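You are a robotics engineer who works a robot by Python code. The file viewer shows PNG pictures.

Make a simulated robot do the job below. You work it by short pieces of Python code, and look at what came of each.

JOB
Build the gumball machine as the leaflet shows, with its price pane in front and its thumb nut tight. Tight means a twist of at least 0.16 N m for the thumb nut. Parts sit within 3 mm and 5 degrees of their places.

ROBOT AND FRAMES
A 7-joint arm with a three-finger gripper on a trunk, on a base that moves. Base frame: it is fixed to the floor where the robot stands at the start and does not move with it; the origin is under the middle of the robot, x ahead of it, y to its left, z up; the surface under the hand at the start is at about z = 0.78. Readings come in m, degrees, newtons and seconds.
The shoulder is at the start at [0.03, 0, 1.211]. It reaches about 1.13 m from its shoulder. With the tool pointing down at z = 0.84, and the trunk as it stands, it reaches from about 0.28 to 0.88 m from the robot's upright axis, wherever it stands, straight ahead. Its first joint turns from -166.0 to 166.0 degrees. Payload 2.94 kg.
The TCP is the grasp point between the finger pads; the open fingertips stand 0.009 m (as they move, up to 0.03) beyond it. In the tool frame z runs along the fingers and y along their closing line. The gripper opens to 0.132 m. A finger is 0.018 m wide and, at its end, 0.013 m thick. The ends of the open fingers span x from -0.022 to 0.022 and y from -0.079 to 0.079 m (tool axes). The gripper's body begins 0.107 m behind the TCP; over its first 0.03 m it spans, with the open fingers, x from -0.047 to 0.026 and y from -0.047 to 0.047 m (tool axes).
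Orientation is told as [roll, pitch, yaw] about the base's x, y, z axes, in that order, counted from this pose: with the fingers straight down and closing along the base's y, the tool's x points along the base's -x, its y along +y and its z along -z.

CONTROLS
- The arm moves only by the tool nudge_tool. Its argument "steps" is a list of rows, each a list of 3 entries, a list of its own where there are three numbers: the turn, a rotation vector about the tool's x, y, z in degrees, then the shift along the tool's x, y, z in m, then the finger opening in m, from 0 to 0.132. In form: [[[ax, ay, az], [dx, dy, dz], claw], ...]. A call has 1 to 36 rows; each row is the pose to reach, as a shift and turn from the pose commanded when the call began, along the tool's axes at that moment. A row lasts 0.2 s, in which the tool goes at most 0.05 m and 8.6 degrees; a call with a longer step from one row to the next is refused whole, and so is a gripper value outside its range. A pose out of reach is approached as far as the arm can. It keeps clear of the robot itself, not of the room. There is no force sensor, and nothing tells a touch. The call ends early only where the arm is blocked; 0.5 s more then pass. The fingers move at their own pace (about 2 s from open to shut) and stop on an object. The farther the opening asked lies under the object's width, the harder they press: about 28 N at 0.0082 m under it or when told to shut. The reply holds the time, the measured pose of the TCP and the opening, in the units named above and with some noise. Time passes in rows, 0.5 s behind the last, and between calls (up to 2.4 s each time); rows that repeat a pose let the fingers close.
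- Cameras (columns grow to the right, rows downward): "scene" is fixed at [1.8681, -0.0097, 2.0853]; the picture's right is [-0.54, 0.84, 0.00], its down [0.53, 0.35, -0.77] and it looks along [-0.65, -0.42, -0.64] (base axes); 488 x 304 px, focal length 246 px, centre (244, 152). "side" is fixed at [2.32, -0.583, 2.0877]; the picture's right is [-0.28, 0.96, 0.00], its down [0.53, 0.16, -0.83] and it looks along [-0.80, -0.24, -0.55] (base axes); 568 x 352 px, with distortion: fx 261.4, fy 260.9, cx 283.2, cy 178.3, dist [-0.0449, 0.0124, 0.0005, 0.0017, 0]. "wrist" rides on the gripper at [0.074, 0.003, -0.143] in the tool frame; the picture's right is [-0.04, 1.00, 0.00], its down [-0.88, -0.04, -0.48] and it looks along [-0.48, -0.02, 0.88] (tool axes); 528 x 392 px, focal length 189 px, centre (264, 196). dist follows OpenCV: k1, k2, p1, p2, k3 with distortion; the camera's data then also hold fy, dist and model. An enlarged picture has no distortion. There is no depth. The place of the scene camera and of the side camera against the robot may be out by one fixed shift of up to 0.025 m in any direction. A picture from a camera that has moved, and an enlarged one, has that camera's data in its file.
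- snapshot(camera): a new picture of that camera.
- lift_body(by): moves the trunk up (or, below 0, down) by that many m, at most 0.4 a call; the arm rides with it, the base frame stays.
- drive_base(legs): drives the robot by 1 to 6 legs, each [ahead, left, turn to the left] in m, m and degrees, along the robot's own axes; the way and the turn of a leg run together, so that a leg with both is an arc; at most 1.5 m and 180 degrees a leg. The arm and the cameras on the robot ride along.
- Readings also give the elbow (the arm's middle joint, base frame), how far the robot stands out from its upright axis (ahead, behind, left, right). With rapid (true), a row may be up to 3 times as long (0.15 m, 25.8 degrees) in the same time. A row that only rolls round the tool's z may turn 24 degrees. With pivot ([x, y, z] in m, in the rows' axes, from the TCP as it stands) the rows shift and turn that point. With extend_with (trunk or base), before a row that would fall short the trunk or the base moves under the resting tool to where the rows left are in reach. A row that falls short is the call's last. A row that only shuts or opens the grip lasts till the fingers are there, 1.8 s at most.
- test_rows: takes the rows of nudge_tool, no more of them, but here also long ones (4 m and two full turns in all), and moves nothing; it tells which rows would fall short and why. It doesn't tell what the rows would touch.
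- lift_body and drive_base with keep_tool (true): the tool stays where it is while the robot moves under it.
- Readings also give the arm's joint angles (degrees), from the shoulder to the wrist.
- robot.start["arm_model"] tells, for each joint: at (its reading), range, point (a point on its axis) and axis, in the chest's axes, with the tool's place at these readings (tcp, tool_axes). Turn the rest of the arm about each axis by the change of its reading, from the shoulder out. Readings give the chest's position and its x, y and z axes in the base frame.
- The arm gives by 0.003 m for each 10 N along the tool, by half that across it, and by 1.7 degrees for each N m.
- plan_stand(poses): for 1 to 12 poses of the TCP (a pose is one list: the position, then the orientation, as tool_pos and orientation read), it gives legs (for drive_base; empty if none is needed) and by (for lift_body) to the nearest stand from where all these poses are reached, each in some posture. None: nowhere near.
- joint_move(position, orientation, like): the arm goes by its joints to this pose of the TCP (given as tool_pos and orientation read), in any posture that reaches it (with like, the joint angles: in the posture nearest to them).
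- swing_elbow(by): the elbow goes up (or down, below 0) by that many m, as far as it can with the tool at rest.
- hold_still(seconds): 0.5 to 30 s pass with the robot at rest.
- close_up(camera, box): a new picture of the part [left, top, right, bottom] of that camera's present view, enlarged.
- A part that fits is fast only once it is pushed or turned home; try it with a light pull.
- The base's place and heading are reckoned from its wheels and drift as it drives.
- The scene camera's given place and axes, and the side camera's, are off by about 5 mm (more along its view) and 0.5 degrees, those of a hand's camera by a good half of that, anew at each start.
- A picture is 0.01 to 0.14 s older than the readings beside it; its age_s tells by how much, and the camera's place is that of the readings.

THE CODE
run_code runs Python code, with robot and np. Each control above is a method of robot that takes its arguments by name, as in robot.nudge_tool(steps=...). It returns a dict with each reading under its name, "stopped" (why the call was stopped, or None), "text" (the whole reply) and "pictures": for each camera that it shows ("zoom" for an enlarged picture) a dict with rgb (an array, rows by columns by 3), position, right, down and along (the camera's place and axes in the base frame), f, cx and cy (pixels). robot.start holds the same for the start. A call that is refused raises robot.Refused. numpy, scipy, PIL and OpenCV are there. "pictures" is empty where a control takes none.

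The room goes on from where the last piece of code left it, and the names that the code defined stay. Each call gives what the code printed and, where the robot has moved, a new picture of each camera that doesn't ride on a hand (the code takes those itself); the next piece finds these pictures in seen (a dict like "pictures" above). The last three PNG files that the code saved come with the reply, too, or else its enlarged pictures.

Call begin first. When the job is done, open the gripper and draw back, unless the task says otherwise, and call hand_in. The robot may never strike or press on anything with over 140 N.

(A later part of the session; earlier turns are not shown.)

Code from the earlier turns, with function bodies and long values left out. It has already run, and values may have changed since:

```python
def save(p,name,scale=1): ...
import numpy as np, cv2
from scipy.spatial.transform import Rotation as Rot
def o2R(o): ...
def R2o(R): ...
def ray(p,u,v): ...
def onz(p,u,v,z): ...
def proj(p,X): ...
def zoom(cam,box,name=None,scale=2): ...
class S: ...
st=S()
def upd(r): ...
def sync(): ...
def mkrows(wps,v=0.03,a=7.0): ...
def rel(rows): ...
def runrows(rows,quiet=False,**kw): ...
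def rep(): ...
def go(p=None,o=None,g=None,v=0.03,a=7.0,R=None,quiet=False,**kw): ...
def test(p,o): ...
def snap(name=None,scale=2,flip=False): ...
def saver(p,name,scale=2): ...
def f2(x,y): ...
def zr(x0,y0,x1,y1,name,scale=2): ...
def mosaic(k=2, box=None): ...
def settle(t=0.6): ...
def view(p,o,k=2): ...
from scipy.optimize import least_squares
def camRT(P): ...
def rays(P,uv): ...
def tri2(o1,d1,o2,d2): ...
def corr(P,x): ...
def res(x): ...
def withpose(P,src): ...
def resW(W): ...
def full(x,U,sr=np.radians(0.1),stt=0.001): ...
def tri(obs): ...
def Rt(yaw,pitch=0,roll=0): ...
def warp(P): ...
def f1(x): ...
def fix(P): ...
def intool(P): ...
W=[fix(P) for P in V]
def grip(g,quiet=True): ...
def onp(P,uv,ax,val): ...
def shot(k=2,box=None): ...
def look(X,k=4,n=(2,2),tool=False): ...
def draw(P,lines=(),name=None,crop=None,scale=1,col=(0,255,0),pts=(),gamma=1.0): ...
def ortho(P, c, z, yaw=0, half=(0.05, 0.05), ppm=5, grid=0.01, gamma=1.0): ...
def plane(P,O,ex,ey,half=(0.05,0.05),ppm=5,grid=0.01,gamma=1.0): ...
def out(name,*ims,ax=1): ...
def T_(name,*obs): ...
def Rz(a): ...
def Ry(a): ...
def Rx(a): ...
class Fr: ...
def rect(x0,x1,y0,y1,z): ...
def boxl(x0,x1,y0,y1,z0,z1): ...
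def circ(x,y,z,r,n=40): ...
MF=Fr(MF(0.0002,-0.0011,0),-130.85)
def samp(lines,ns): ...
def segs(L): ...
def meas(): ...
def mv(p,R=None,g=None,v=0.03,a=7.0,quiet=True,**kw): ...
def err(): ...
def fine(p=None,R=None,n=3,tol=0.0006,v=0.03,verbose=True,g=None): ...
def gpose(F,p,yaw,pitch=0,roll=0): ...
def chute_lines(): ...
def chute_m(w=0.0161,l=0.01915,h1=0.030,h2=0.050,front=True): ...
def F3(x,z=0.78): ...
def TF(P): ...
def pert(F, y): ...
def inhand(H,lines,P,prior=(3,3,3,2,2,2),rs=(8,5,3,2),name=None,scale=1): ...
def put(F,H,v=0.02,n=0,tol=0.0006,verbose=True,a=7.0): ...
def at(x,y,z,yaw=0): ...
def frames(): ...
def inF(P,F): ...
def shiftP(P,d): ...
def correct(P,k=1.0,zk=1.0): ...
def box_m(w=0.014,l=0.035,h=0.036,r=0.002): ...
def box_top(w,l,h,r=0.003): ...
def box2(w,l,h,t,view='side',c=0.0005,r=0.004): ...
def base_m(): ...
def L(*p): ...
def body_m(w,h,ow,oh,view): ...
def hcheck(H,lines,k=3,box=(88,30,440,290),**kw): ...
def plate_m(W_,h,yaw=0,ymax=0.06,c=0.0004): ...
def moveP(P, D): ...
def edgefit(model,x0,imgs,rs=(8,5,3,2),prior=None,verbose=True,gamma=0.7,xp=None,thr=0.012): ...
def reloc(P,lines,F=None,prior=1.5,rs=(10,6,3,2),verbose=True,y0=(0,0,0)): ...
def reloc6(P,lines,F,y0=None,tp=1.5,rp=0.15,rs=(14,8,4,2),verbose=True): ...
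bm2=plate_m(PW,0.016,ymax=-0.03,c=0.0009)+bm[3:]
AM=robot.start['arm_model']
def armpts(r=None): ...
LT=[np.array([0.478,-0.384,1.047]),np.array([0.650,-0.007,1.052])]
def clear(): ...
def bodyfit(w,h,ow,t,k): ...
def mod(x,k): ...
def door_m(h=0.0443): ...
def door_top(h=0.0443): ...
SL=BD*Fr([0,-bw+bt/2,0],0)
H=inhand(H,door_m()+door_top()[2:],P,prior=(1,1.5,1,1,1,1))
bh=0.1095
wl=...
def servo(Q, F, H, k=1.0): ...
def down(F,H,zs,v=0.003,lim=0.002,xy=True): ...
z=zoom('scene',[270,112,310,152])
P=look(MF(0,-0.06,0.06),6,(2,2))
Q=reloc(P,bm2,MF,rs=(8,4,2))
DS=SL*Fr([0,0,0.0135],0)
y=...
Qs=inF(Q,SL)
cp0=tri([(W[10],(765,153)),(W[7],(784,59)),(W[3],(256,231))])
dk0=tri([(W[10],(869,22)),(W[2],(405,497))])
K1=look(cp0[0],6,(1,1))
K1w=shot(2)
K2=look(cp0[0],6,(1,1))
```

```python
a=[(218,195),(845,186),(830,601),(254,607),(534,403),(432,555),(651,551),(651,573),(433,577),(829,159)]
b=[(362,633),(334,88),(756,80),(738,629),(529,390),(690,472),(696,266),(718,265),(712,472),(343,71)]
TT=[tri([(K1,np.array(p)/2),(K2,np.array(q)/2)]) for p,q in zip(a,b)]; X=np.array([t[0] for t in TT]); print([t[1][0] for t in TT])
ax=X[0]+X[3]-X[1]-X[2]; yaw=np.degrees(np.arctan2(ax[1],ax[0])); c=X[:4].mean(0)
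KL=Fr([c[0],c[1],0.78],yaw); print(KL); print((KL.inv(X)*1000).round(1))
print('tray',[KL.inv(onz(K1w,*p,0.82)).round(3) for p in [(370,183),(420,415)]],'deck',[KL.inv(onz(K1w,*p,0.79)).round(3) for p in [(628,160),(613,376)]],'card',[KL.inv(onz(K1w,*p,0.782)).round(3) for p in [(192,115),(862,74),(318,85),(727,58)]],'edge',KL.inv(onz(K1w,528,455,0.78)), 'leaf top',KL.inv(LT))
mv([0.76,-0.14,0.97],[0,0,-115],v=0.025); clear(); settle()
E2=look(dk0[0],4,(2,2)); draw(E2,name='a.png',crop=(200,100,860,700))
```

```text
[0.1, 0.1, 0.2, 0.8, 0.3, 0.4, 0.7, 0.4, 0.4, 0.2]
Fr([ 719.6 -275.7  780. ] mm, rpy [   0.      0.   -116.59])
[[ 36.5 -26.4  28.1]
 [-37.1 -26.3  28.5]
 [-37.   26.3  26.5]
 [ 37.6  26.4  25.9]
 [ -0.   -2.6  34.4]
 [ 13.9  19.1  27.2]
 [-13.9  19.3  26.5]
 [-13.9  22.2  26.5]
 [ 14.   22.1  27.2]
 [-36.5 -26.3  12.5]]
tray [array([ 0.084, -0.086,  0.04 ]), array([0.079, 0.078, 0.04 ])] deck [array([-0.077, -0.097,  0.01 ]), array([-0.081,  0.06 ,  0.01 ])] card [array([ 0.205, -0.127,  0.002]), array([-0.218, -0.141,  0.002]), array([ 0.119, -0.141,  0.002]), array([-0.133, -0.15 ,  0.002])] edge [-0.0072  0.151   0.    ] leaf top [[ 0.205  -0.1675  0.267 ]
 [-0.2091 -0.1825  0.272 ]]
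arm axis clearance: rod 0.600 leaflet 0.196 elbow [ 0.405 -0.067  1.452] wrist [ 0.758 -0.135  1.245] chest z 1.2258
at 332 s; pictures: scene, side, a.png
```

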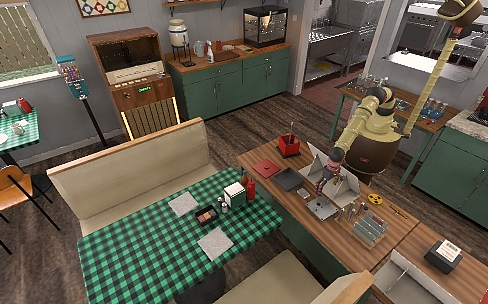

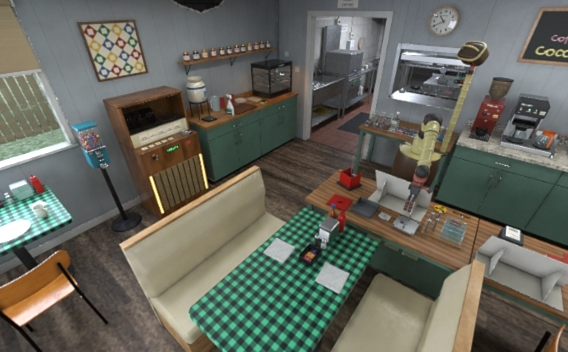

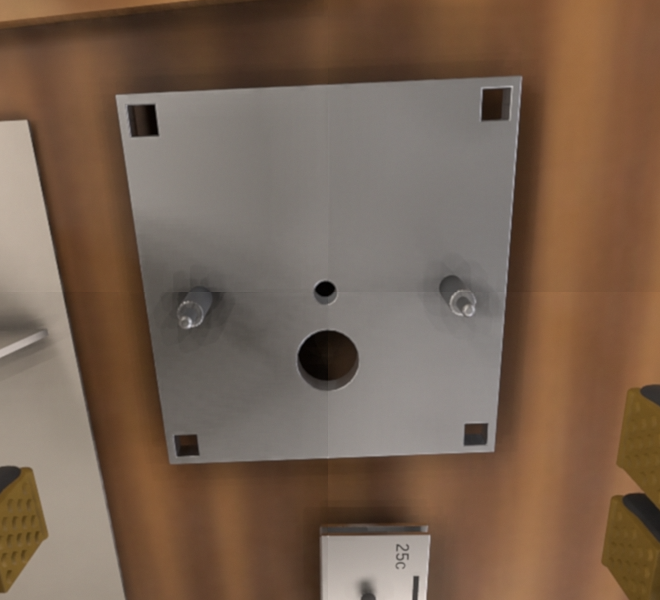

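```python
# coin plate frame: x width, y = up direction of the plate, z = face normal, origin at centre of the 12 mm slab
def coin_face(): return segs(rect(-.037,.037,-.0265,.0265,.006))+segs(rect(-.014,.014,.0192,.0222,.006))[::2]
KP=KL*Fr([0,0,0.021],0)
y=edgefit(lambda y,k:[pert(KP,y)(l) for l in coin_face()],np.zeros(6),[K1,K2],rs=(4,2),prior=[1,1,1,.1,.1,1]); KP=pert(KP,y); print(KP)
gp,gR=gpose(KP,[0,0,0.016],90,0)
mv(gp+[0,0,0.13],gR,v=0.02,g=0.088); fine(gp+[0,0,0.035],gR,v=0.015,n=1); clear()
P=look(KP.p,6,(1,1)); Q=reloc(P,coin_face(),KP,rs=(8,4,2)); correct(Q)
a1=draw(Q,[KP(l) for l in coin_face()])
if st.q>0.5:
    mv(gp,v=0.007); clear(); grip(0.06,False); T=meas(); H=T.I()*KP
    mv(st.tp+[0,0,0.04],v=0.01)
    P=look(H.p,6,(1,1),tool=True); H=inhand(H,coin_face()[:1]+coin_face()[2:3]+coin_face()[4:],P,prior=(1,1,1,1,1,1)); print(H)
    out('a.png',a1,draw(intool(P),[H(l) for l in coin_face()]))
```

```text
fit [-0.07 -0.18  0.27 -0.04 -0.03 -0.16] med px 0.60 inl 0.87 n 366
Fr([ 719.4 -275.5  801.3] mm, rpy [  -0.04   -0.03 -116.76])
  e [ 0.6 -0.4  1.7] [-0.   -0.13 -0.09]
  e [-0.4  1.   1. ] [-0.02 -0.15 -0.15]
arm axis clearance: rod 0.458 leaflet 0.171 elbow [ 0.413 -0.15   1.378] wrist [ 0.717 -0.272  1.123] chest z 1.2241
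fit [0.46 0.11 0.04] med px 0.62 inl 0.63 n 208
  vis err (M) [-0.85 -0.69  1.03]
arm axis clearance: rod 0.449 leaflet 0.151 elbow [ 0.421 -0.154  1.353] wrist [ 0.718 -0.274  1.089] chest z 1.2241
t 343 pos [ 0.7195 -0.2761  0.8182] ori [  0.1   0.  -26.9] w 0.0736 err mm [0.6 0.1 3.7] deg [ 0.1 -0.2 -0.2] J [21.9, 56.7, 21.2, 57.1, 0.1, 44.6, 4.9]
fit [-0.    0.18 -0.98 -1.63  0.01 -0.08] med px 0.19 inl 0.79 n 136
Fr([-0.2  0.4 17.7] mm, rpy [178.35   0.06 -89.99])
at 345 s; pictures: scene, side, a.png
```

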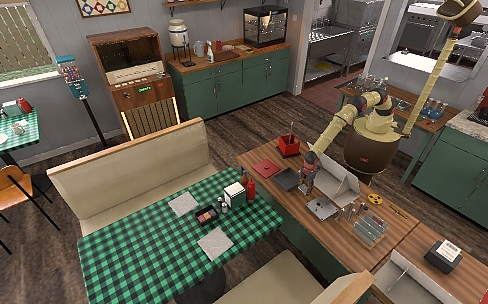

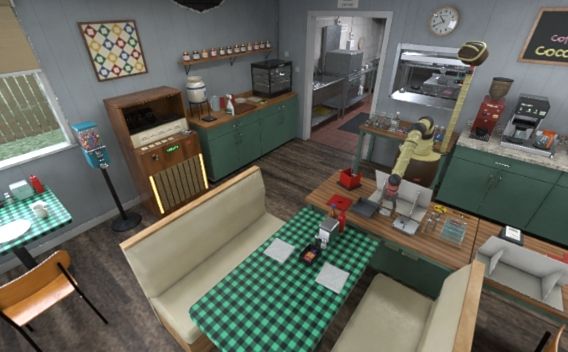

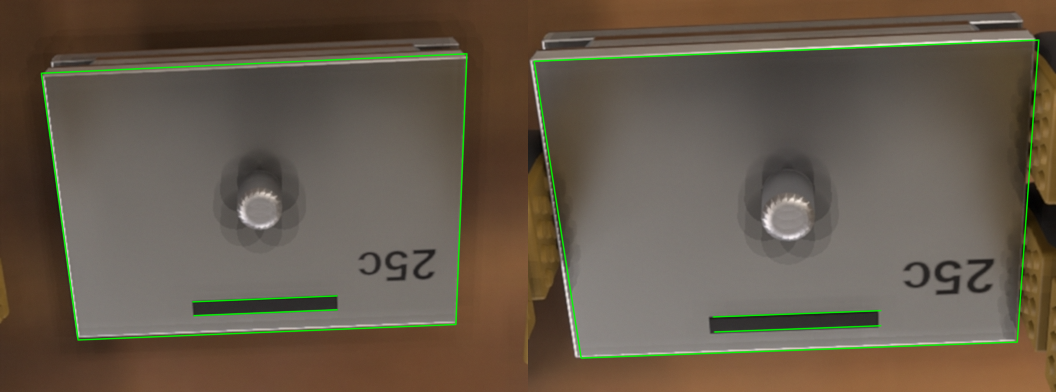

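```python
H=T.I()*KP
mv(st.tp+[0,0,0.29],v=0.03)
mv([0.50,-0.33,1.17],[0,0,-60],v=0.035); mv([0.24,-0.48,1.16],[0,0,-120],v=0.035)
KQ=Fr([0.19,-0.62,0.8013],110)
put(KQ*Fr([0,0,0.30],0),H,v=0.03); rep()
st.off[:]=0; st.roff[:]=0
put(KQ*Fr([0,0,0.02],0),H,v=0.025,n=1); clear()
down(KQ,H,[0.004,-0.0008],v=0.003,lim=0.004)
grip(0.09)
P=look(KQ.p,6,(1,1)); y=edgefit(lambda y,k:[pert(KQ,y)(l) for l in coin_face()],np.zeros(6),[P],rs=(10,5,2),prior=[2,2,.7,.1,.1,2]); KQ=pert(KQ,y); print(KQ)
draw(P,[KQ(l) for l in coin_face()],'a.png')
```

```text
t 354 pos [ 0.1883 -0.6197  1.1186] ori [  -0.    -0.2 -160. ] w 0.0736 err mm [-1.   0.6  3.3] deg [-0.   0.1 -0. ] J [75.7, 21.3, 21.2, 79.9, -0.2, 57.4, 84.4]
  e [-0.2 -0.3 -0.7] [-0.07  0.01  0.2 ]
  e [0.4 0.  1.5] [ 0.08  0.04 -0.31]
arm axis clearance: rod 0.159 leaflet 0.372 elbow [ 0.123 -0.362  1.432] wrist [ 0.189 -0.617  1.111] chest z 1.2301
z 0.0040 err [-0.1  0.4  1.3] [-0.   0.1 -0.3] w 0.0736
z -0.0008 err [-0.2 -1.5  1.4] [ 0.   0.1 -0.3] w 0.0736
fit [ 1.28 -0.36  0.26 -0.04 -0.   -0.59] med px 0.53 inl 0.55 n 215
Fr([ 189.9 -618.7  801.6] mm, rpy [ -0.04  -0.   109.41])
at 363 s; pictures: scene, side, a.png
```

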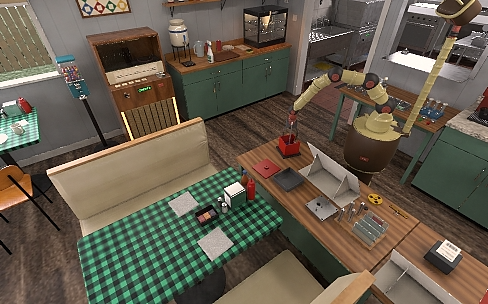

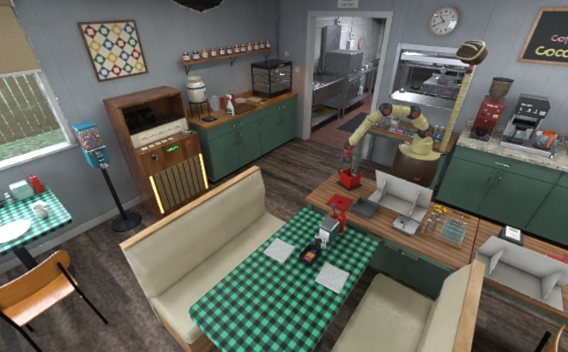

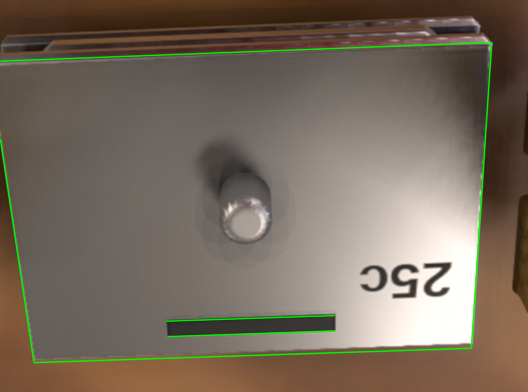

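```python
gp,gR=gpose(KQ,[0,0.0305,0.0178],90,40)
mv(st.tp+[0,0,0.04],v=0.012)
fine(gp+[0,0,0.03],gR,v=0.012,n=1); rep()
P=look(KQ.p,6,(1,1)); 
y=edgefit(lambda y,k:[pert(KQ,y)(l) for l in coin_face()],np.zeros(6),[P],rs=(10,5,2),prior=[2,2,.7,.1,.1,1]); KQ2=pert(KQ,y); print(KQ2)
a1=draw(P,[KQ2(l) for l in coin_face()])
gp,gR=gpose(KQ2,[0,0.0305,0.0178],90,40)
servo(P,KQ2,Fr(st.tp,st.tR).I()*KQ2,0.7)
mv(gp+[0,0,0.004],gR,v=0.006); fine(gp,gR,v=0.003,n=1)
P=look(KQ.p,6,(1,1)); y=edgefit(lambda y,k:[pert(KQ2,y)(l) for l in coin_face()],np.zeros(6),[P],rs=(10,5,2),prior=[2,2,.7,.1,.1,1]); KQ3=pert(KQ2,y); print(KQ3.I()*TF(P))
z=zoom('side',[318,150,358,180])
out('a.png',a1,draw(P,[KQ3(l) for l in coin_face()]),draw(z))
```

```text
e [-0.3  0.4  1.1] [-0.34 -0.35 -0.1 ]
  e [0.1 0.8 0.8] [ 0.43  0.16 -0.07]
t 369 pos [ 0.1602 -0.6274  0.8497] ori [  -0.6   40.1 -161. ] w 0.0905 err mm [-1.   1.5  0.7] deg [ 0.  -0.2  0.1] J [92.7, 51.4, 29.1, 62.9, 42.4, 62.0, 39.1]
fit [ 0.11 -0.48 -0.14  0.02  0.    0.26] med px 0.33 inl 0.75 n 208
Fr([ 190.3 -618.4  801.4] mm, rpy [ -0.02   0.   109.67])
  e [ 0.7 -0.6  0.3] [ 0.07 -0.11  0.12]
  e [-0.1  0.9  1.2] [ 0.01  0.14 -0.14]
fit [-0.16 -0.    0.45  0.03  0.   -0.06] med px 0.43 inl 0.79 n 216
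Fr([ 1.  30.3 18.5] mm, rpy [-179.92  -39.9   -90.13])
at 373 s; pictures: scene, side, a.png
```

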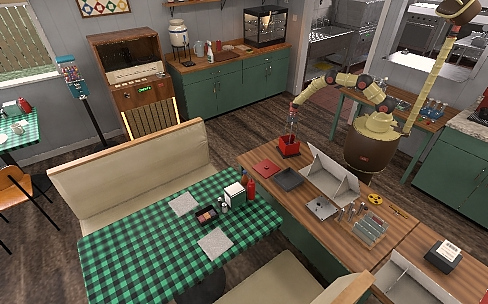

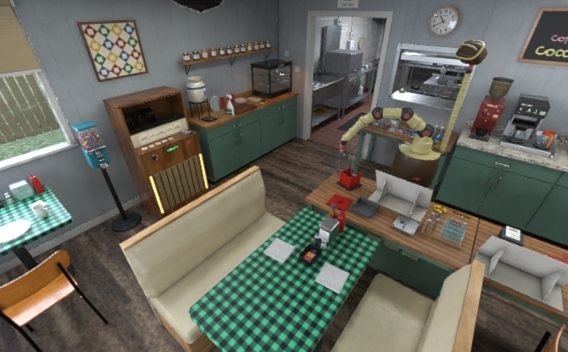

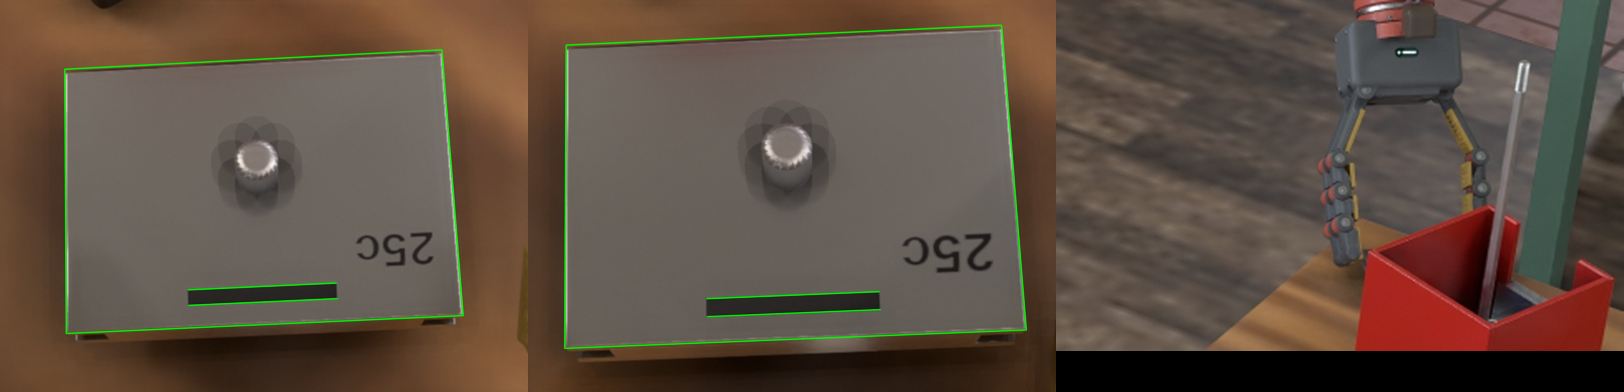

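```python
def coin_face(): return segs(rect(-.0369,.0369,-.026,.0264,.006))+segs(rect(-.014,.014,.0192,.0222,.006))[::2]
mv(st.tp+KQ.R@[-0.0007,0,-0.0005])
P=look(KQ.p,6,(2,1)); y=edgefit(lambda y,k:[pert(KQ3,y)(l) for l in coin_face()],np.zeros(6),[P],rs=(8,4,2),prior=[2,2,2,.1,.1,1]); H=TF(P).I()*pert(KQ3,y); print(H)
grip(0.06,False)
P=look(KQ.p,6,(2,1)); H=inhand(H,coin_face(),P,prior=(1,1,1,1,1,1)); print(H)
mv(st.tp+[0,0,0.05],v=0.01)
P=look(H.p,6,(2,1),tool=True); H=inhand(H,coin_face(),P,prior=(1,1,1,1,1,1)); print(H)
draw(intool(P),[H(l) for l in coin_face()],'a.png')
```

```text
fit [-0.07 -0.94  0.59  0.03 -0.   -0.02] med px 0.26 inl 0.88 n 218
Fr([12.4  0.2 32.7] mm, rpy [-140.08   -0.03  -90.08])
t 375 pos [ 0.1618 -0.6278  0.8196] ori [  -0.3   39.8 -160.7] w 0.0738 err mm [0.7 1.6 2.1] deg [ 0.  -0.1  0. ] J [92.6, 54.8, 29.1, 60.6, 42.7, 61.0, 37.9]
fit [ 0.24 -0.05 -0.36  1.19  0.32 -0.01] med px 0.26 inl 0.94 n 218
Fr([12.2 -0.1 33. ] mm, rpy [-138.9    -0.28  -90.28])
fit [ 0.01  0.03  0.14  0.03  0.02 -0.06] med px 0.26 inl 0.92 n 218
Fr([12.3 -0.1 32.9] mm, rpy [-138.86   -0.34  -90.25])
at 376 s; pictures: scene, side, a.png
```

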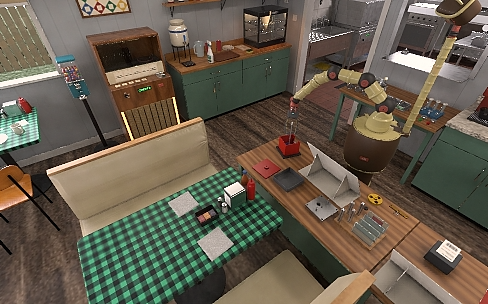

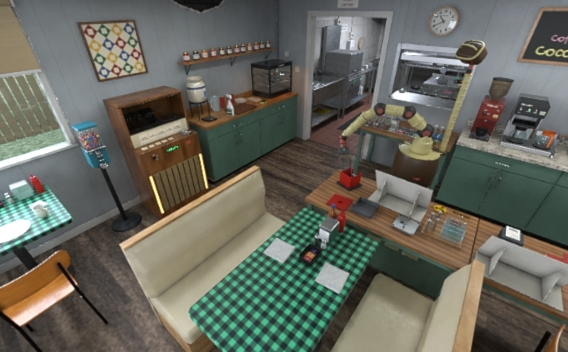

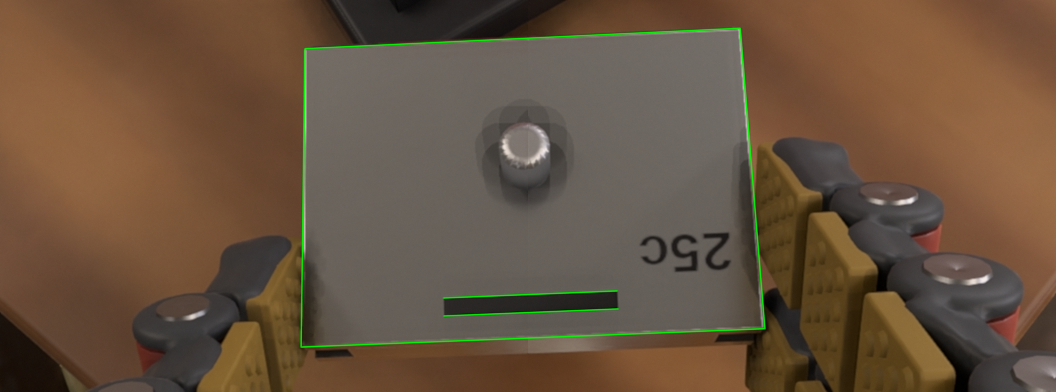

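```python
mv(st.tp+[0,0,0.14],v=0.025)
mv(MF(0.10,-0.15,0.24),[0,0,-150],v=0.02,a=6)
mv(MF(0.0,-0.16,0.24),MF.R@o2R([0,0,90]),v=0.02,a=7)
r=robot.lift_body(by=-0.2,keep_tool=True); upd(r); rep(); clear()
def KS(z,y=0,x=0): return SL*Fr([x,y,z+0.026],Rx(90))
Tt=KS(0.15,-0.03)*H.I(); print(R2o(Tt.R),test(Tt.p,R2o(Tt.R)))
put(KS(0.15,-0.03),H,v=0.012,a=3.5); rep(); clear()
```

```text
t 388 pos [ 0.216  -0.458   1.0197] ori [ -0.2   0.1 -41.2] w 0.0738 err mm [-0.5  0.3  0.9] deg [-0.2 -0.2 -0.2] J [67.9, -4.3, 27.0, 95.4, -0.3, 61.8, -26.4]
arm axis clearance: rod 0.219 leaflet 0.323 elbow [ 0.071 -0.1    1.448] wrist [ 0.216 -0.455  1.291] chest z 1.034
[ -0.0536 -48.8621 -41.2895] every row is in reach
STOPPED time: 392.3
tool_pos: [0.2563, -0.4932, 1.0019]
orientation: [-0.1, -47.0, -41.4]
width: 0.0738
joint angles: [77.8, -28.6, 54.9, 104.5, 73.3, 26.9, -98.2]
elbow: [0.0357, -0.0282, 1.4242]
joints allow a turn about the tool's z of: [290.0, 0.0]
trunk travel left (down, up): [-0.11, 0.43]
robot x, y, heading: [-0.0026, 0.0026, 0.2]
stands out: [0.315, 0.27, 0.27, 0.547]
chest position: [0.0008, -0.0019, 1.0461]
chest axes: [[1.0, 0.0, -0.0013], [0.0, 1.0, 0.0015], [0.0013, -0.0015, 1.0]]
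stopped in row 14: the arm was blocked (arm near the robot's body); the commanded pose is now the measured one
t 392 pos [ 0.2563 -0.4932  1.0019] ori [ -0.1 -47.  -41.4] w 0.0738 err mm [0. 0. 0.] deg [0. 0. 0.] J [77.8, -28.6, 54.9, 104.5, 73.3, 26.9, -98.2]
arm axis clearance: rod 0.265 leaflet 0.346 elbow [ 0.035 -0.028  1.426] wrist [ 0.107 -0.36   1.188] chest z 1.0461
at 392 s; pictures: scene, side
```

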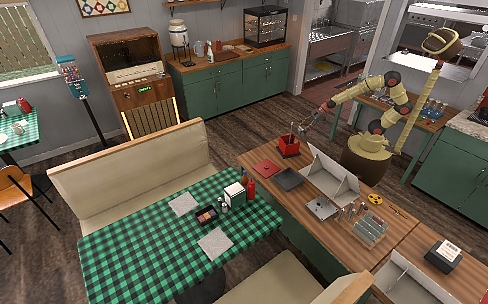

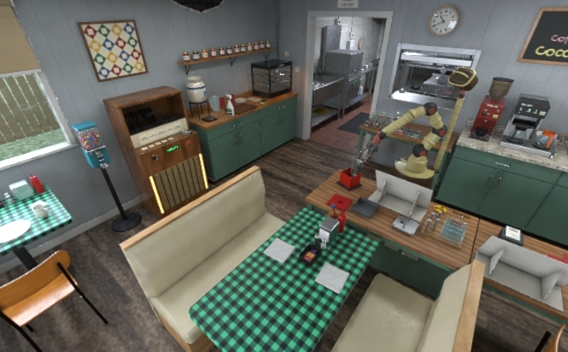

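```python
out('a.png',draw(zoom('scene',[280,10,488,190]),scale=1.4),draw(zoom('side',[340,60,490,200]),scale=1.2))
print(armpts().round(3))
Tt=KS(0.085)*H.I(); print(test(Tt.p,R2o(Tt.R)))
```

```text
[[ 0.029  0.001  0.869]
 [ 0.029  0.001  1.047]
 [ 0.006  0.105  1.243]
 [ 0.035 -0.028  1.426]
 [ 0.062 -0.152  1.371]
 [ 0.107 -0.36   1.188]
 [ 0.145 -0.394  1.14 ]
 [ 0.254 -0.49   1.005]]
every row is in reach
at 392 s; pictures: scene, side, a.png
```

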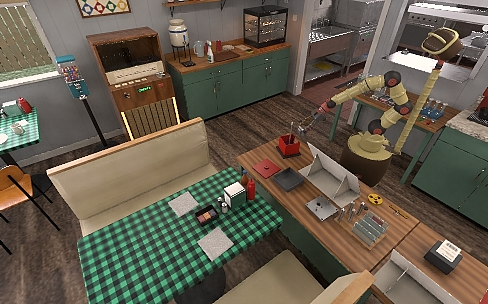

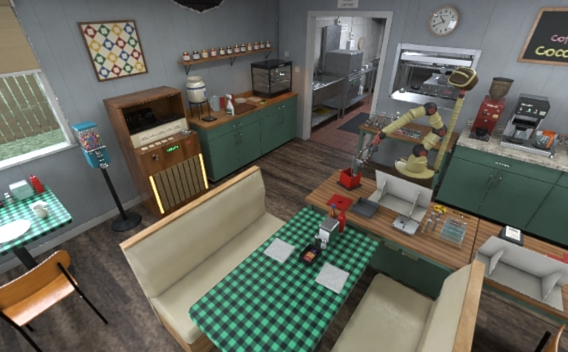

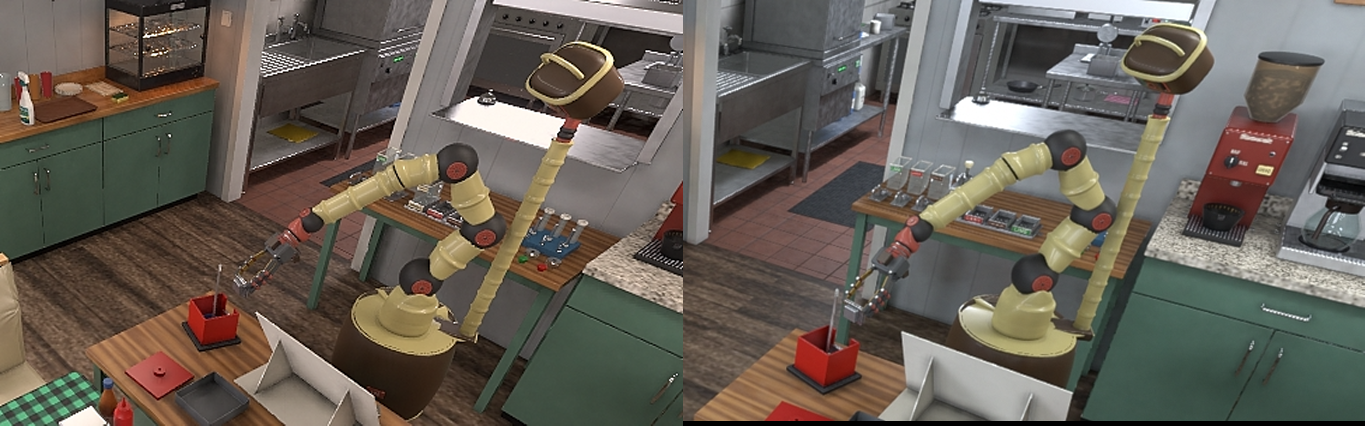

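```python
r=robot.swing_elbow(by=0.035); upd(r); print(r['text']); st.cp=st.pos.copy(); st.cR=st.R.copy(); print(armpts().round(3))
```

```text
time: 393.2
tool_pos: [0.2561, -0.4927, 1.0023]
orientation: [-0.1, -47.0, -41.4]
width: 0.0738
joint angles: [77.9, -28.3, 55.0, 104.7, 74.3, 26.7, -99.3]
elbow: [0.0409, -0.0292, 1.4292]
trunk travel left (down, up): [-0.11, 0.43]
robot x, y, heading: [-0.0026, 0.0026, 0.2]
stands out: [0.314, 0.27, 0.27, 0.546]
chest position: [0.0022, -0.001, 1.0492]
chest axes: [[1.0, 0.0, -0.0012], [0.0, 1.0, 0.0011], [0.0012, -0.0011, 1.0]]
[[ 0.03   0.001  0.872]
 [ 0.03   0.002  1.05 ]
 [ 0.008  0.105  1.247]
 [ 0.037 -0.029  1.428]
 [ 0.063 -0.153  1.372]
 [ 0.107 -0.359  1.187]
 [ 0.146 -0.393  1.139]
 [ 0.254 -0.489  1.004]]
at 393 s; pictures: scene, side
```

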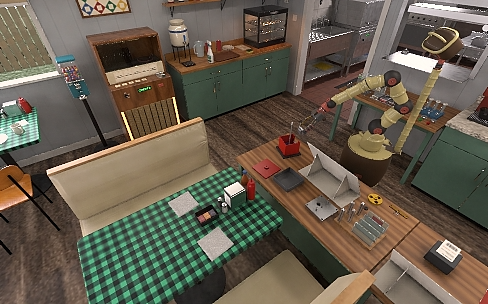

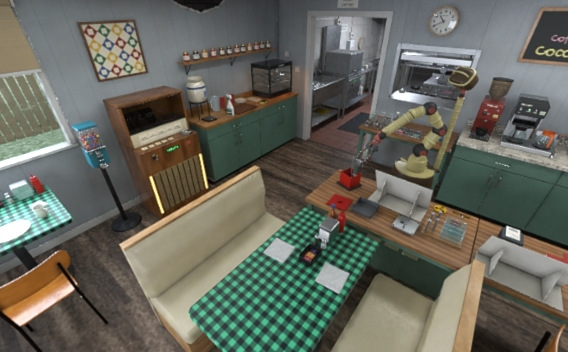

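```python
def fk(J,r=None):
    r=r or st.r; pts=[np.array(p) for p in AM['point']]+[np.array(AM['tcp'])]; ax=[np.array(a) for a in AM['axis']]; Rt_=np.array(AM['tool_axes']).T
    for i in range(7):
        R=Rot.from_rotvec(ax[i]/np.linalg.norm(ax[i])*np.radians(J[i]-AM['at'][i])).as_matrix()
        for j in range(i+1,8): pts[j]=pts[i]+R@(pts[j]-pts[i])
        for j in range(i+1,7): ax[j]=R@ax[j]
        Rt_=R@Rt_
    C=np.array(r['chest axes']); return np.array(r['chest position'])+np.array(pts)@C,C.T@Rt_
def ik(p,R,J3,J0=None,dz=0):
    J0=np.array(J0 if J0 is not None else st.r['joint angles'],float)
    def f(J):
        P_,R_=fk(J); return np.r_[(P_[7]+[0,0,dz]-p)*100,Rot.from_matrix(R_@R.T).as_rotvec()*30,(J[2]-J3)*0.1]
    s=least_squares(f,J0); return s.x.round(1),round(float(np.abs(s.fun).max()),3)
for J3 in (15,25,35,45):
    print(J3,[ik((KS(z)*H.I()).p,(KS(z)*H.I()).R,J3)[0] for z in (0.125,0.085)])
mv(MF(0,-0.14,0.27),MF.R@o2R([0,-25,90]),v=0.012,a=3.5); rep()
Jl=ik(st.pos,st.R,25)[0]; print(Jl)
r=robot.joint_move(position=[float(x) for x in st.pos],orientation=[float(x) for x in R2o(st.R)],like=[float(x) for x in Jl]); upd(r); st.cp=st.pos.copy(); st.cR=st.R.copy(); print(r['text'])
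```

```text
15 [array([  75.6,    3.9,   15. ,  126.9,  108.7,   26.5, -134.9]), array([  75.6,    8.9,   15. ,  128.1,  119.6,   29.1, -147.2])]
25 [array([  75.6,   -2. ,   25. ,  121.1,  105.5,   26. , -131.2]), array([  75.6,    2.9,   25. ,  122.4,  116.9,   28.3, -144. ])]
35 [array([  75.6,   -8.2,   35. ,  115.1,  101. ,   25.5, -126.3]), array([  75.6,   -3.3,   35. ,  116.4,  113. ,   27.4, -139.7])]
45 [array([  75.6,  -14.7,   45. ,  108.8,   95.3,   25.2, -120. ]), array([  75.6,   -9.9,   45. ,  110.2,  107.9,   26.4, -134. ])]
t 395 pos [ 0.2312 -0.4704  1.0493] ori [ -0.1 -24.9 -40.9] w 0.0738 err mm [-0.4  1.   0.5] deg [-0.1 -0.2  0.1] J [73.8, -12.7, 25.1, 109.7, 21.5, 38.6, -47.5]
[ 73.7 -12.2  25.  109.5  21.4  38.3 -47.4]
time: 395.9
tool_pos: [0.2315, -0.4697, 1.049]
orientation: [-0.1, -25.0, -40.9]
width: 0.0738
joint angles: [73.8, -12.8, 25.1, 109.7, 21.4, 38.6, -47.4]
elbow: [0.0412, -0.0382, 1.4755]
trunk travel left (down, up): [-0.114, 0.426]
robot x, y, heading: [-0.0026, 0.0026, 0.2]
stands out: [0.288, 0.27, 0.27, 0.52]
chest position: [0.0024, -0.0015, 1.0492]
chest axes: [[1.0, 0.0, -0.0013], [0.0, 1.0, 0.0015], [0.0013, -0.0015, 1.0]]
at 396 s; pictures: scene, side
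```

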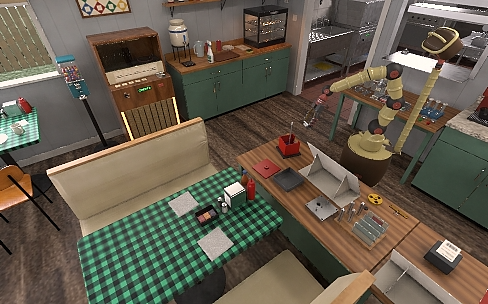

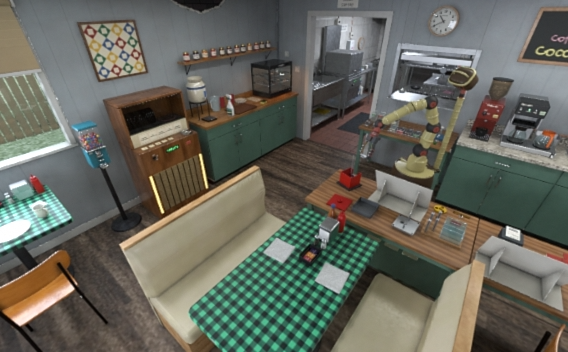

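```python
def jmove(p,R,J3=None,like=None,dry=False):
    Jl=np.array(like) if like is not None else ik(p,R,J3)[0]; J0=np.array(st.r['joint angles'])
    path=np.array([MF.inv(fk(J0+(Jl-J0)*t)[0][7]) for t in np.linspace(0,1,7)]); print('like',Jl); print(path.round(3).T)
    if dry: return path
    r=robot.joint_move(position=[float(x) for x in p],orientation=[float(x) for x in R2o(R)],like=[float(x) for x in Jl]); upd(r)
    st.cp=np.array(p,float); st.cR=R.copy(); st.tp=st.cp.copy(); st.tR=R.copy()
    if r['stopped']: print(r['text']); st.cp=st.pos.copy(); st.cR=st.R.copy()
    rep()
Tt=KS(0.17,-0.03)*H.I()
path=jmove(Tt.p,Tt.R,J3=18,dry=True)
if path[:,1].max()<-0.09 and path[:,2].min()>0.2:
    jmove(Tt.p,Tt.R,J3=18); st.off[:]=0; st.roff[:]=0
    put(KS(0.128),H,v=0.008,n=1); rep()
    P=look(SL(0,0,0.115),5,(2,2)); H=inhand(H,coin_face(),P,prior=(1,1,1,1,1,1)); print(H)
    fw=[L(s*.063,-.0025,0.03,s*.063,-.0025,bh-.002) for s in (-1,1)]+[L(s*.031,-.0025+.005,0.06,s*.031,-.0025+.005,bh-.004) for s in (-1,1)]+[L(s*.034,0,bh,s*.06,0,bh) for s in (-1,1)]
    draw(P,[SL(l) for l in fw]+[((TF(P)*H)(l),(255,255,0)) for l in coin_face()],'a.png',gamma=0.7)
```

```text
like [  78.2   -5.7   18.   126.6   92.6   26.9 -119.2]
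[[-0.001 -0.018 -0.027 -0.029 -0.024 -0.014  0.   ]
 [-0.144 -0.132 -0.121 -0.112 -0.106 -0.104 -0.107]
 [ 0.272  0.265  0.261  0.258  0.255  0.25   0.243]]
like [  78.2   -5.7   18.   126.6   92.6   26.9 -119.2]
[[-0.001 -0.018 -0.027 -0.029 -0.024 -0.014  0.   ]
 [-0.144 -0.132 -0.121 -0.112 -0.106 -0.104 -0.107]
 [ 0.272  0.265  0.261  0.258  0.255  0.25   0.243]]
t 398 pos [ 0.259  -0.4927  1.0224] ori [ -0.  -48.7 -41.4] w 0.0738 err mm [ 1.8  0.6 -0.4] deg [ 0.1  0.1 -0.1] J [78.1, -27.3, 50.8, 106.8, 76.0, 27.6, -100.4]
  e [-0.1  1.2  0.7] [ 0.23  0.15 -0.02]
  e [ 0.4 -0.7  0.4] [-0.17 -0.05  0.05]
t 402 pos [ 0.2794 -0.5135  0.9815] ori [ -0.2 -49.  -41.1] w 0.0738 err mm [-0.6  0.6  1.3] deg [0.1 0.1 0.1] J [75.7, -25.7, 59.7, 99.6, 84.3, 25.2, -107.8]
fit [ 0.05 -0.44 -0.43 -0.99 -0.   -0.13] med px 0.62 inl 0.82 n 208
Fr([12.3 -0.1 33.5] mm, rpy [-139.85   -0.42  -90.15])
at 402 s; pictures: scene, side, a.png
```

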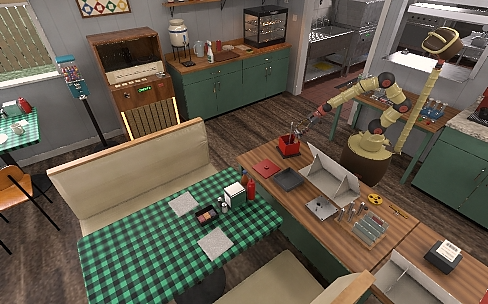

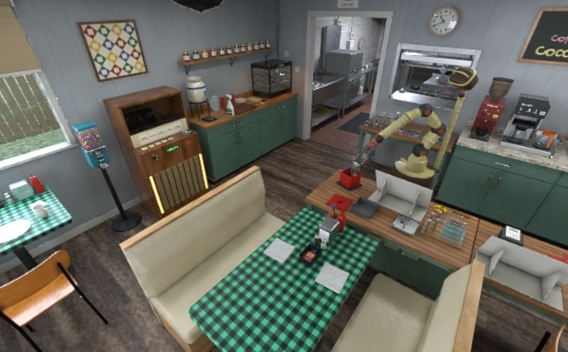

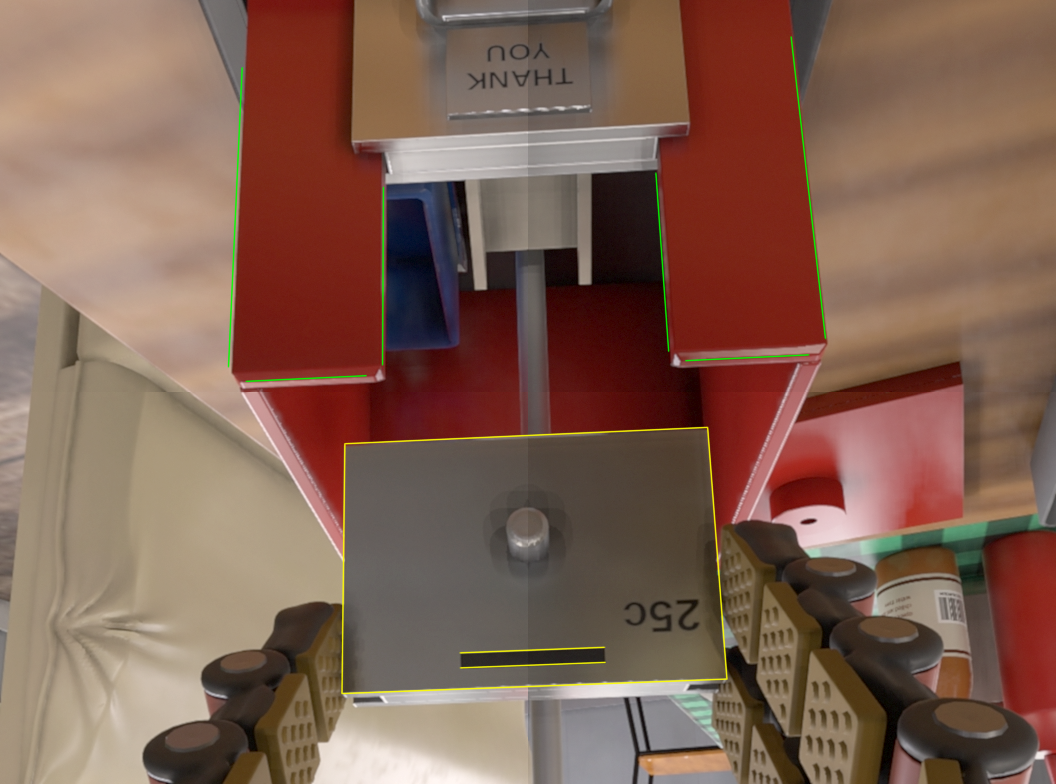

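```python
fw=[L(s*.0628,-.0023,0.04,s*.0628,-.0023,bh-.003) for s in (-1,1)]+[L(s*.031,.0023,0.065,s*.031,.0023,bh-.004) for s in (-1,1)]+[L(s*.034,.001,bh,s*.056,.001,bh) for s in (-1,1)]+[L(s*.0369,-.006,0.025,s*.0369,-.006,0.054) for s in (-1,1)]
Q=reloc(P,fw,SL,rs=(8,4,2)); print(SL.I()*TF(Q)*H*Fr([0,-.026,0],Rx(-90)))
servo(Q,SL,H)
put(KS(bh+0.003),H,v=0.005)
P=look(SL(0,0,0.10),5,(1,2)); Q=reloc(P,fw[2:],SL,rs=(6,4,2)); print(SL.I()*TF(Q)*H*Fr([0,-.026,0],Rx(-90)))
u,v=proj(seen['scene'],SL(0,0,0.12)); z=zoom('scene',[u-20,v-12,u+20,v+12])
out('a.png',draw(Q,[SL(l) for l in fw]+[((TF(Q)*H)(l),(255,255,0)) for l in coin_face()],gamma=0.7,crop=(0,100,528,700)),draw(z,scale=3,crop=(150,60,350,260)))
```

```text
fit [-0.31 -0.43 -1.06] med px 0.29 inl 0.70 n 199
Fr([  0.9   0.9 127. ] mm, rpy [-0.84  0.03  0.04])
fit [-0.59  0.17  0.29] med px 0.35 inl 0.77 n 124
Fr([ -1.3  -0.4 113.6] mm, rpy [ 0.18  0.12 -0.06])
at 403 s; pictures: scene, side, a.png
```

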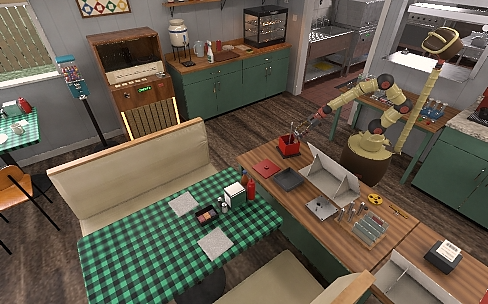

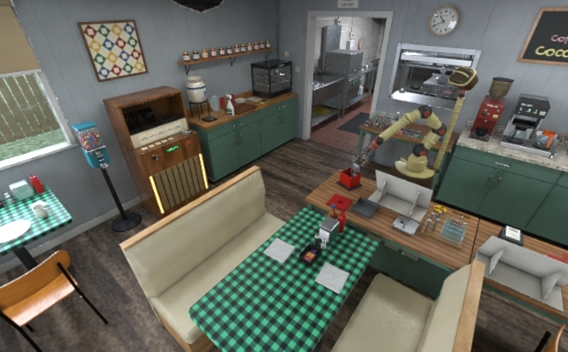

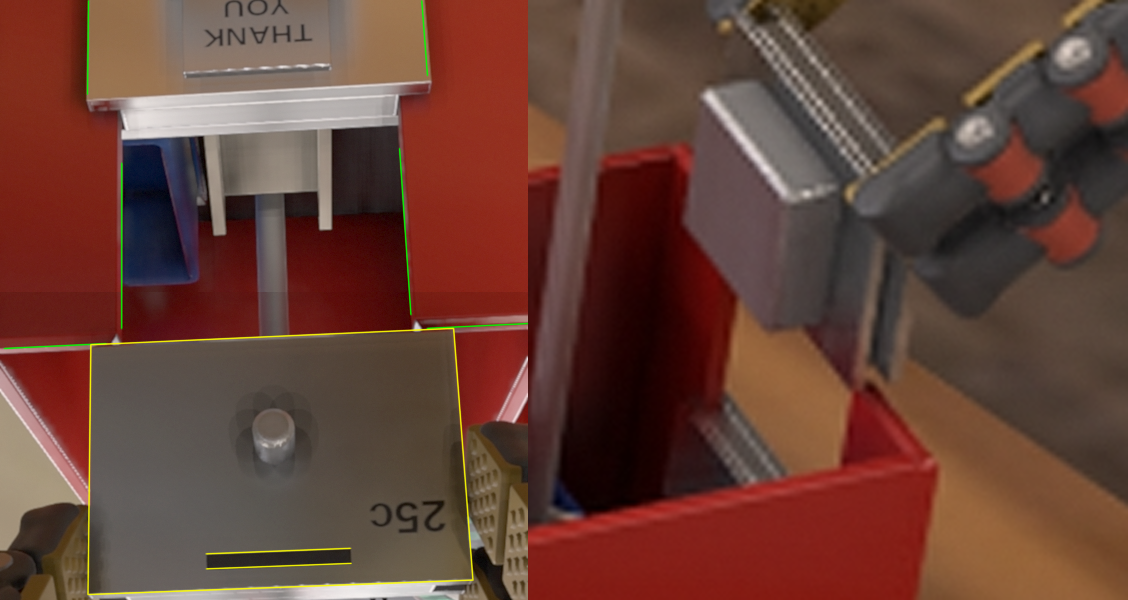

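```python
def kpose(Q): return SL.I()*TF(Q)*H*Fr([0,-.026,0],Rx(-90))
servo(Q,SL,H,0.7); put(KS(bh+0.002),H,v=0.003)
P=look(SL(0,0,0.10),5,(1,2)); Q=reloc(P,fw[2:],SL,rs=(6,4,2)); k=kpose(Q); print(k)
if abs(k.p[0])<0.0008 and abs(k.p[1])<0.001:
    servo(Q,SL,H,0.4); put(KS(bh-0.006),H,v=0.002)
    P=look(SL(0,0,0.10),5,(1,2)); Q=reloc(P,fw[6:]+fw[4:6],SL,rs=(6,4,2)); H=inhand(H,coin_face(),P,prior=(1,1,1,1,1,1)); print(kpose(Q))
z=zoom('scene',[u-20,v-12,u+20,v+12])
out('a.png',draw(Q,[SL(l) for l in fw]+[((TF(Q)*H)(l),(255,255,0)) for l in coin_face()],gamma=0.7,crop=(0,100,528,700)),draw(z,scale=3,crop=(150,60,350,260)))
```

```text
fit [-0.28  0.6   0.46] med px 0.57 inl 0.74 n 127
Fr([  0.2   1.1 111.6] mm, rpy [0.22 0.17 0.06])
at 403 s; pictures: scene, side, a.png
```

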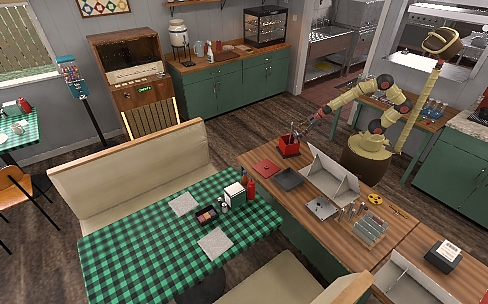

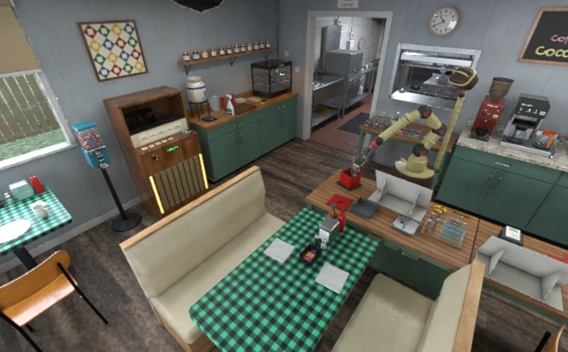

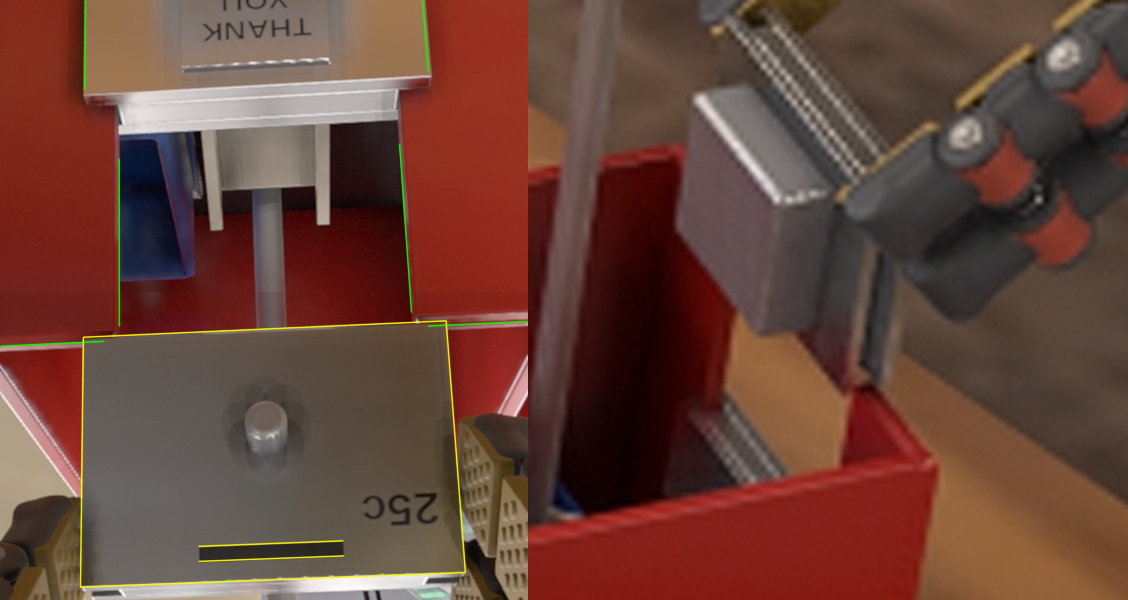

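```python
st.off=st.off+SL.R@[-0.0001,-0.0004,0]
for zz in (bh-0.006,bh-0.016,bh-0.024):
    put(KS(zz),H,v=0.002)
    P=look(SL(0,0,0.10),5,(1,2)); Q=reloc(P,fw[6:]+[L(-.03,-.006,.0563,.03,-.006,.0563)],SL,rs=(6,4,2),prior=1); H2=inhand(H,coin_face(),P,prior=(1,1,1,1,1,1)); k=kpose(Q); print(k)
    if k.p[2]-zz>0.003: break
z=zoom('scene',[u-20,v-12,u+20,v+12])
out('a.png',draw(Q,[SL(l) for l in fw]+[((TF(Q)*H)(l),(255,255,0)) for l in coin_face()],gamma=0.7,crop=(0,100,528,700)),draw(z,scale=3,crop=(150,60,350,260)))
```

```text
fit [ 1.11 -0.52 -0.23] med px 0.25 inl 1.00 n 78
fit [ 0.05  0.03  0.08 -0.28  0.03  0.04] med px 0.53 inl 0.74 n 208
Fr([  0.4   1.  102.3] mm, rpy [0.1  0.11 0.1 ])
fit [ 0.63 -1.7  -0.4 ] med px 0.31 inl 1.00 n 78
fit [ 0.05  0.09  0.27 -0.43  0.21  0.04] med px 0.50 inl 0.76 n 208
Fr([ 0.8  1.  93.1] mm, rpy [0.17 0.22 0.08])
fit [ 0.51 -1.58  0.19] med px 0.28 inl 1.00 n 78
fit [-0.01  0.09  0.37 -0.6  -0.01  0.09] med px 0.54 inl 0.82 n 208
Fr([ 0.8  1.1 84.3] mm, rpy [0.12 0.21 0.03])
at 407 s; pictures: scene, side, a.png
```

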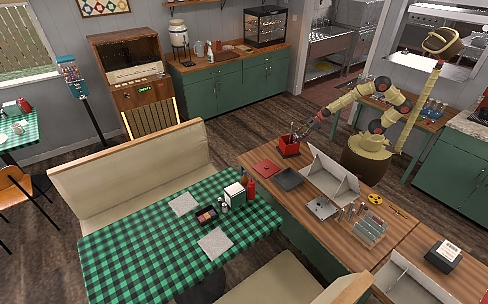

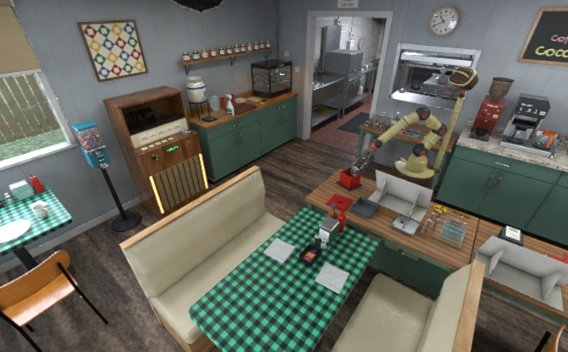

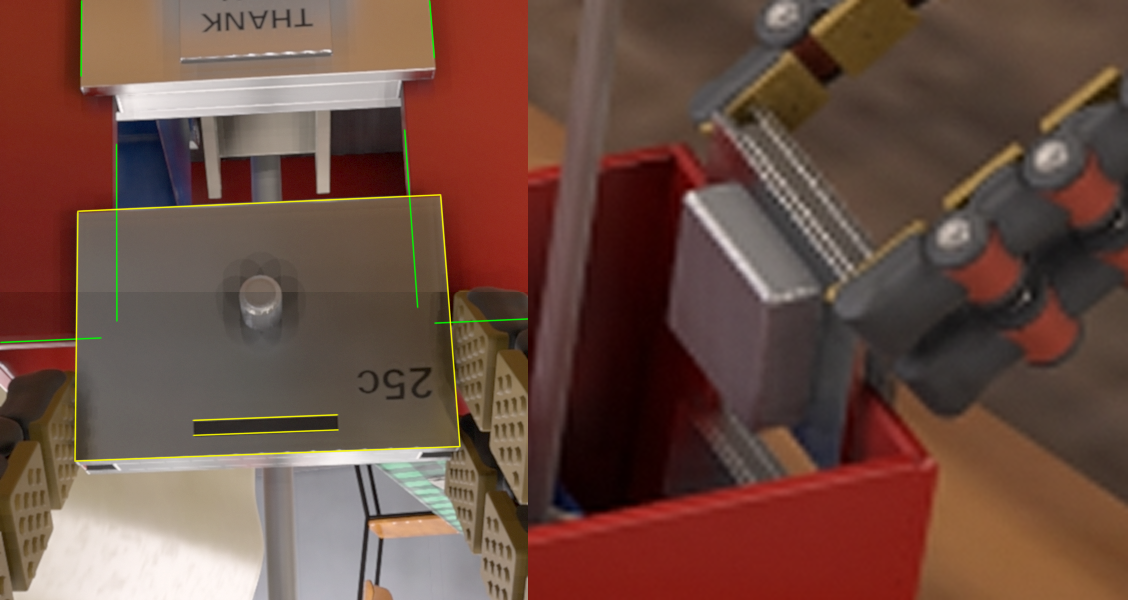

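```python
grip(0.078); grip(0.088)
P=look(SL(0,0,0.09),5,(1,2)); Q=reloc(P,fw[6:]+fw[4:6],SL,rs=(6,4,2),prior=1)
K0=KS(0.0563); y=edgefit(lambda y,k:[pert(K0,y)(l) for l in coin_face()],np.zeros(6),[Q],rs=(12,6,3,2),prior=[1,3,1,1,1,1]); KI=pert(K0,y); print(SL.I()*KI)
z=zoom('scene',[u-20,v-12,u+20,v+12])
out('a.png',draw(Q,[SL(l) for l in fw]+[(KI(l),(255,255,0)) for l in coin_face()],gamma=0.7,crop=(0,0,528,600)),draw(z,scale=3,crop=(150,60,350,260)))
```

```text
fit [-0.34 -1.72 -0.26] med px 0.16 inl 0.95 n 73
fit [-0.13  0.44  0.   -0.09 -0.04  0.02] med px 0.26 inl 0.95 n 204
Fr([-0.1 -0.  82.7] mm, rpy [89.91 -0.02 -0.04])
at 410 s; pictures: scene, side, a.png
```

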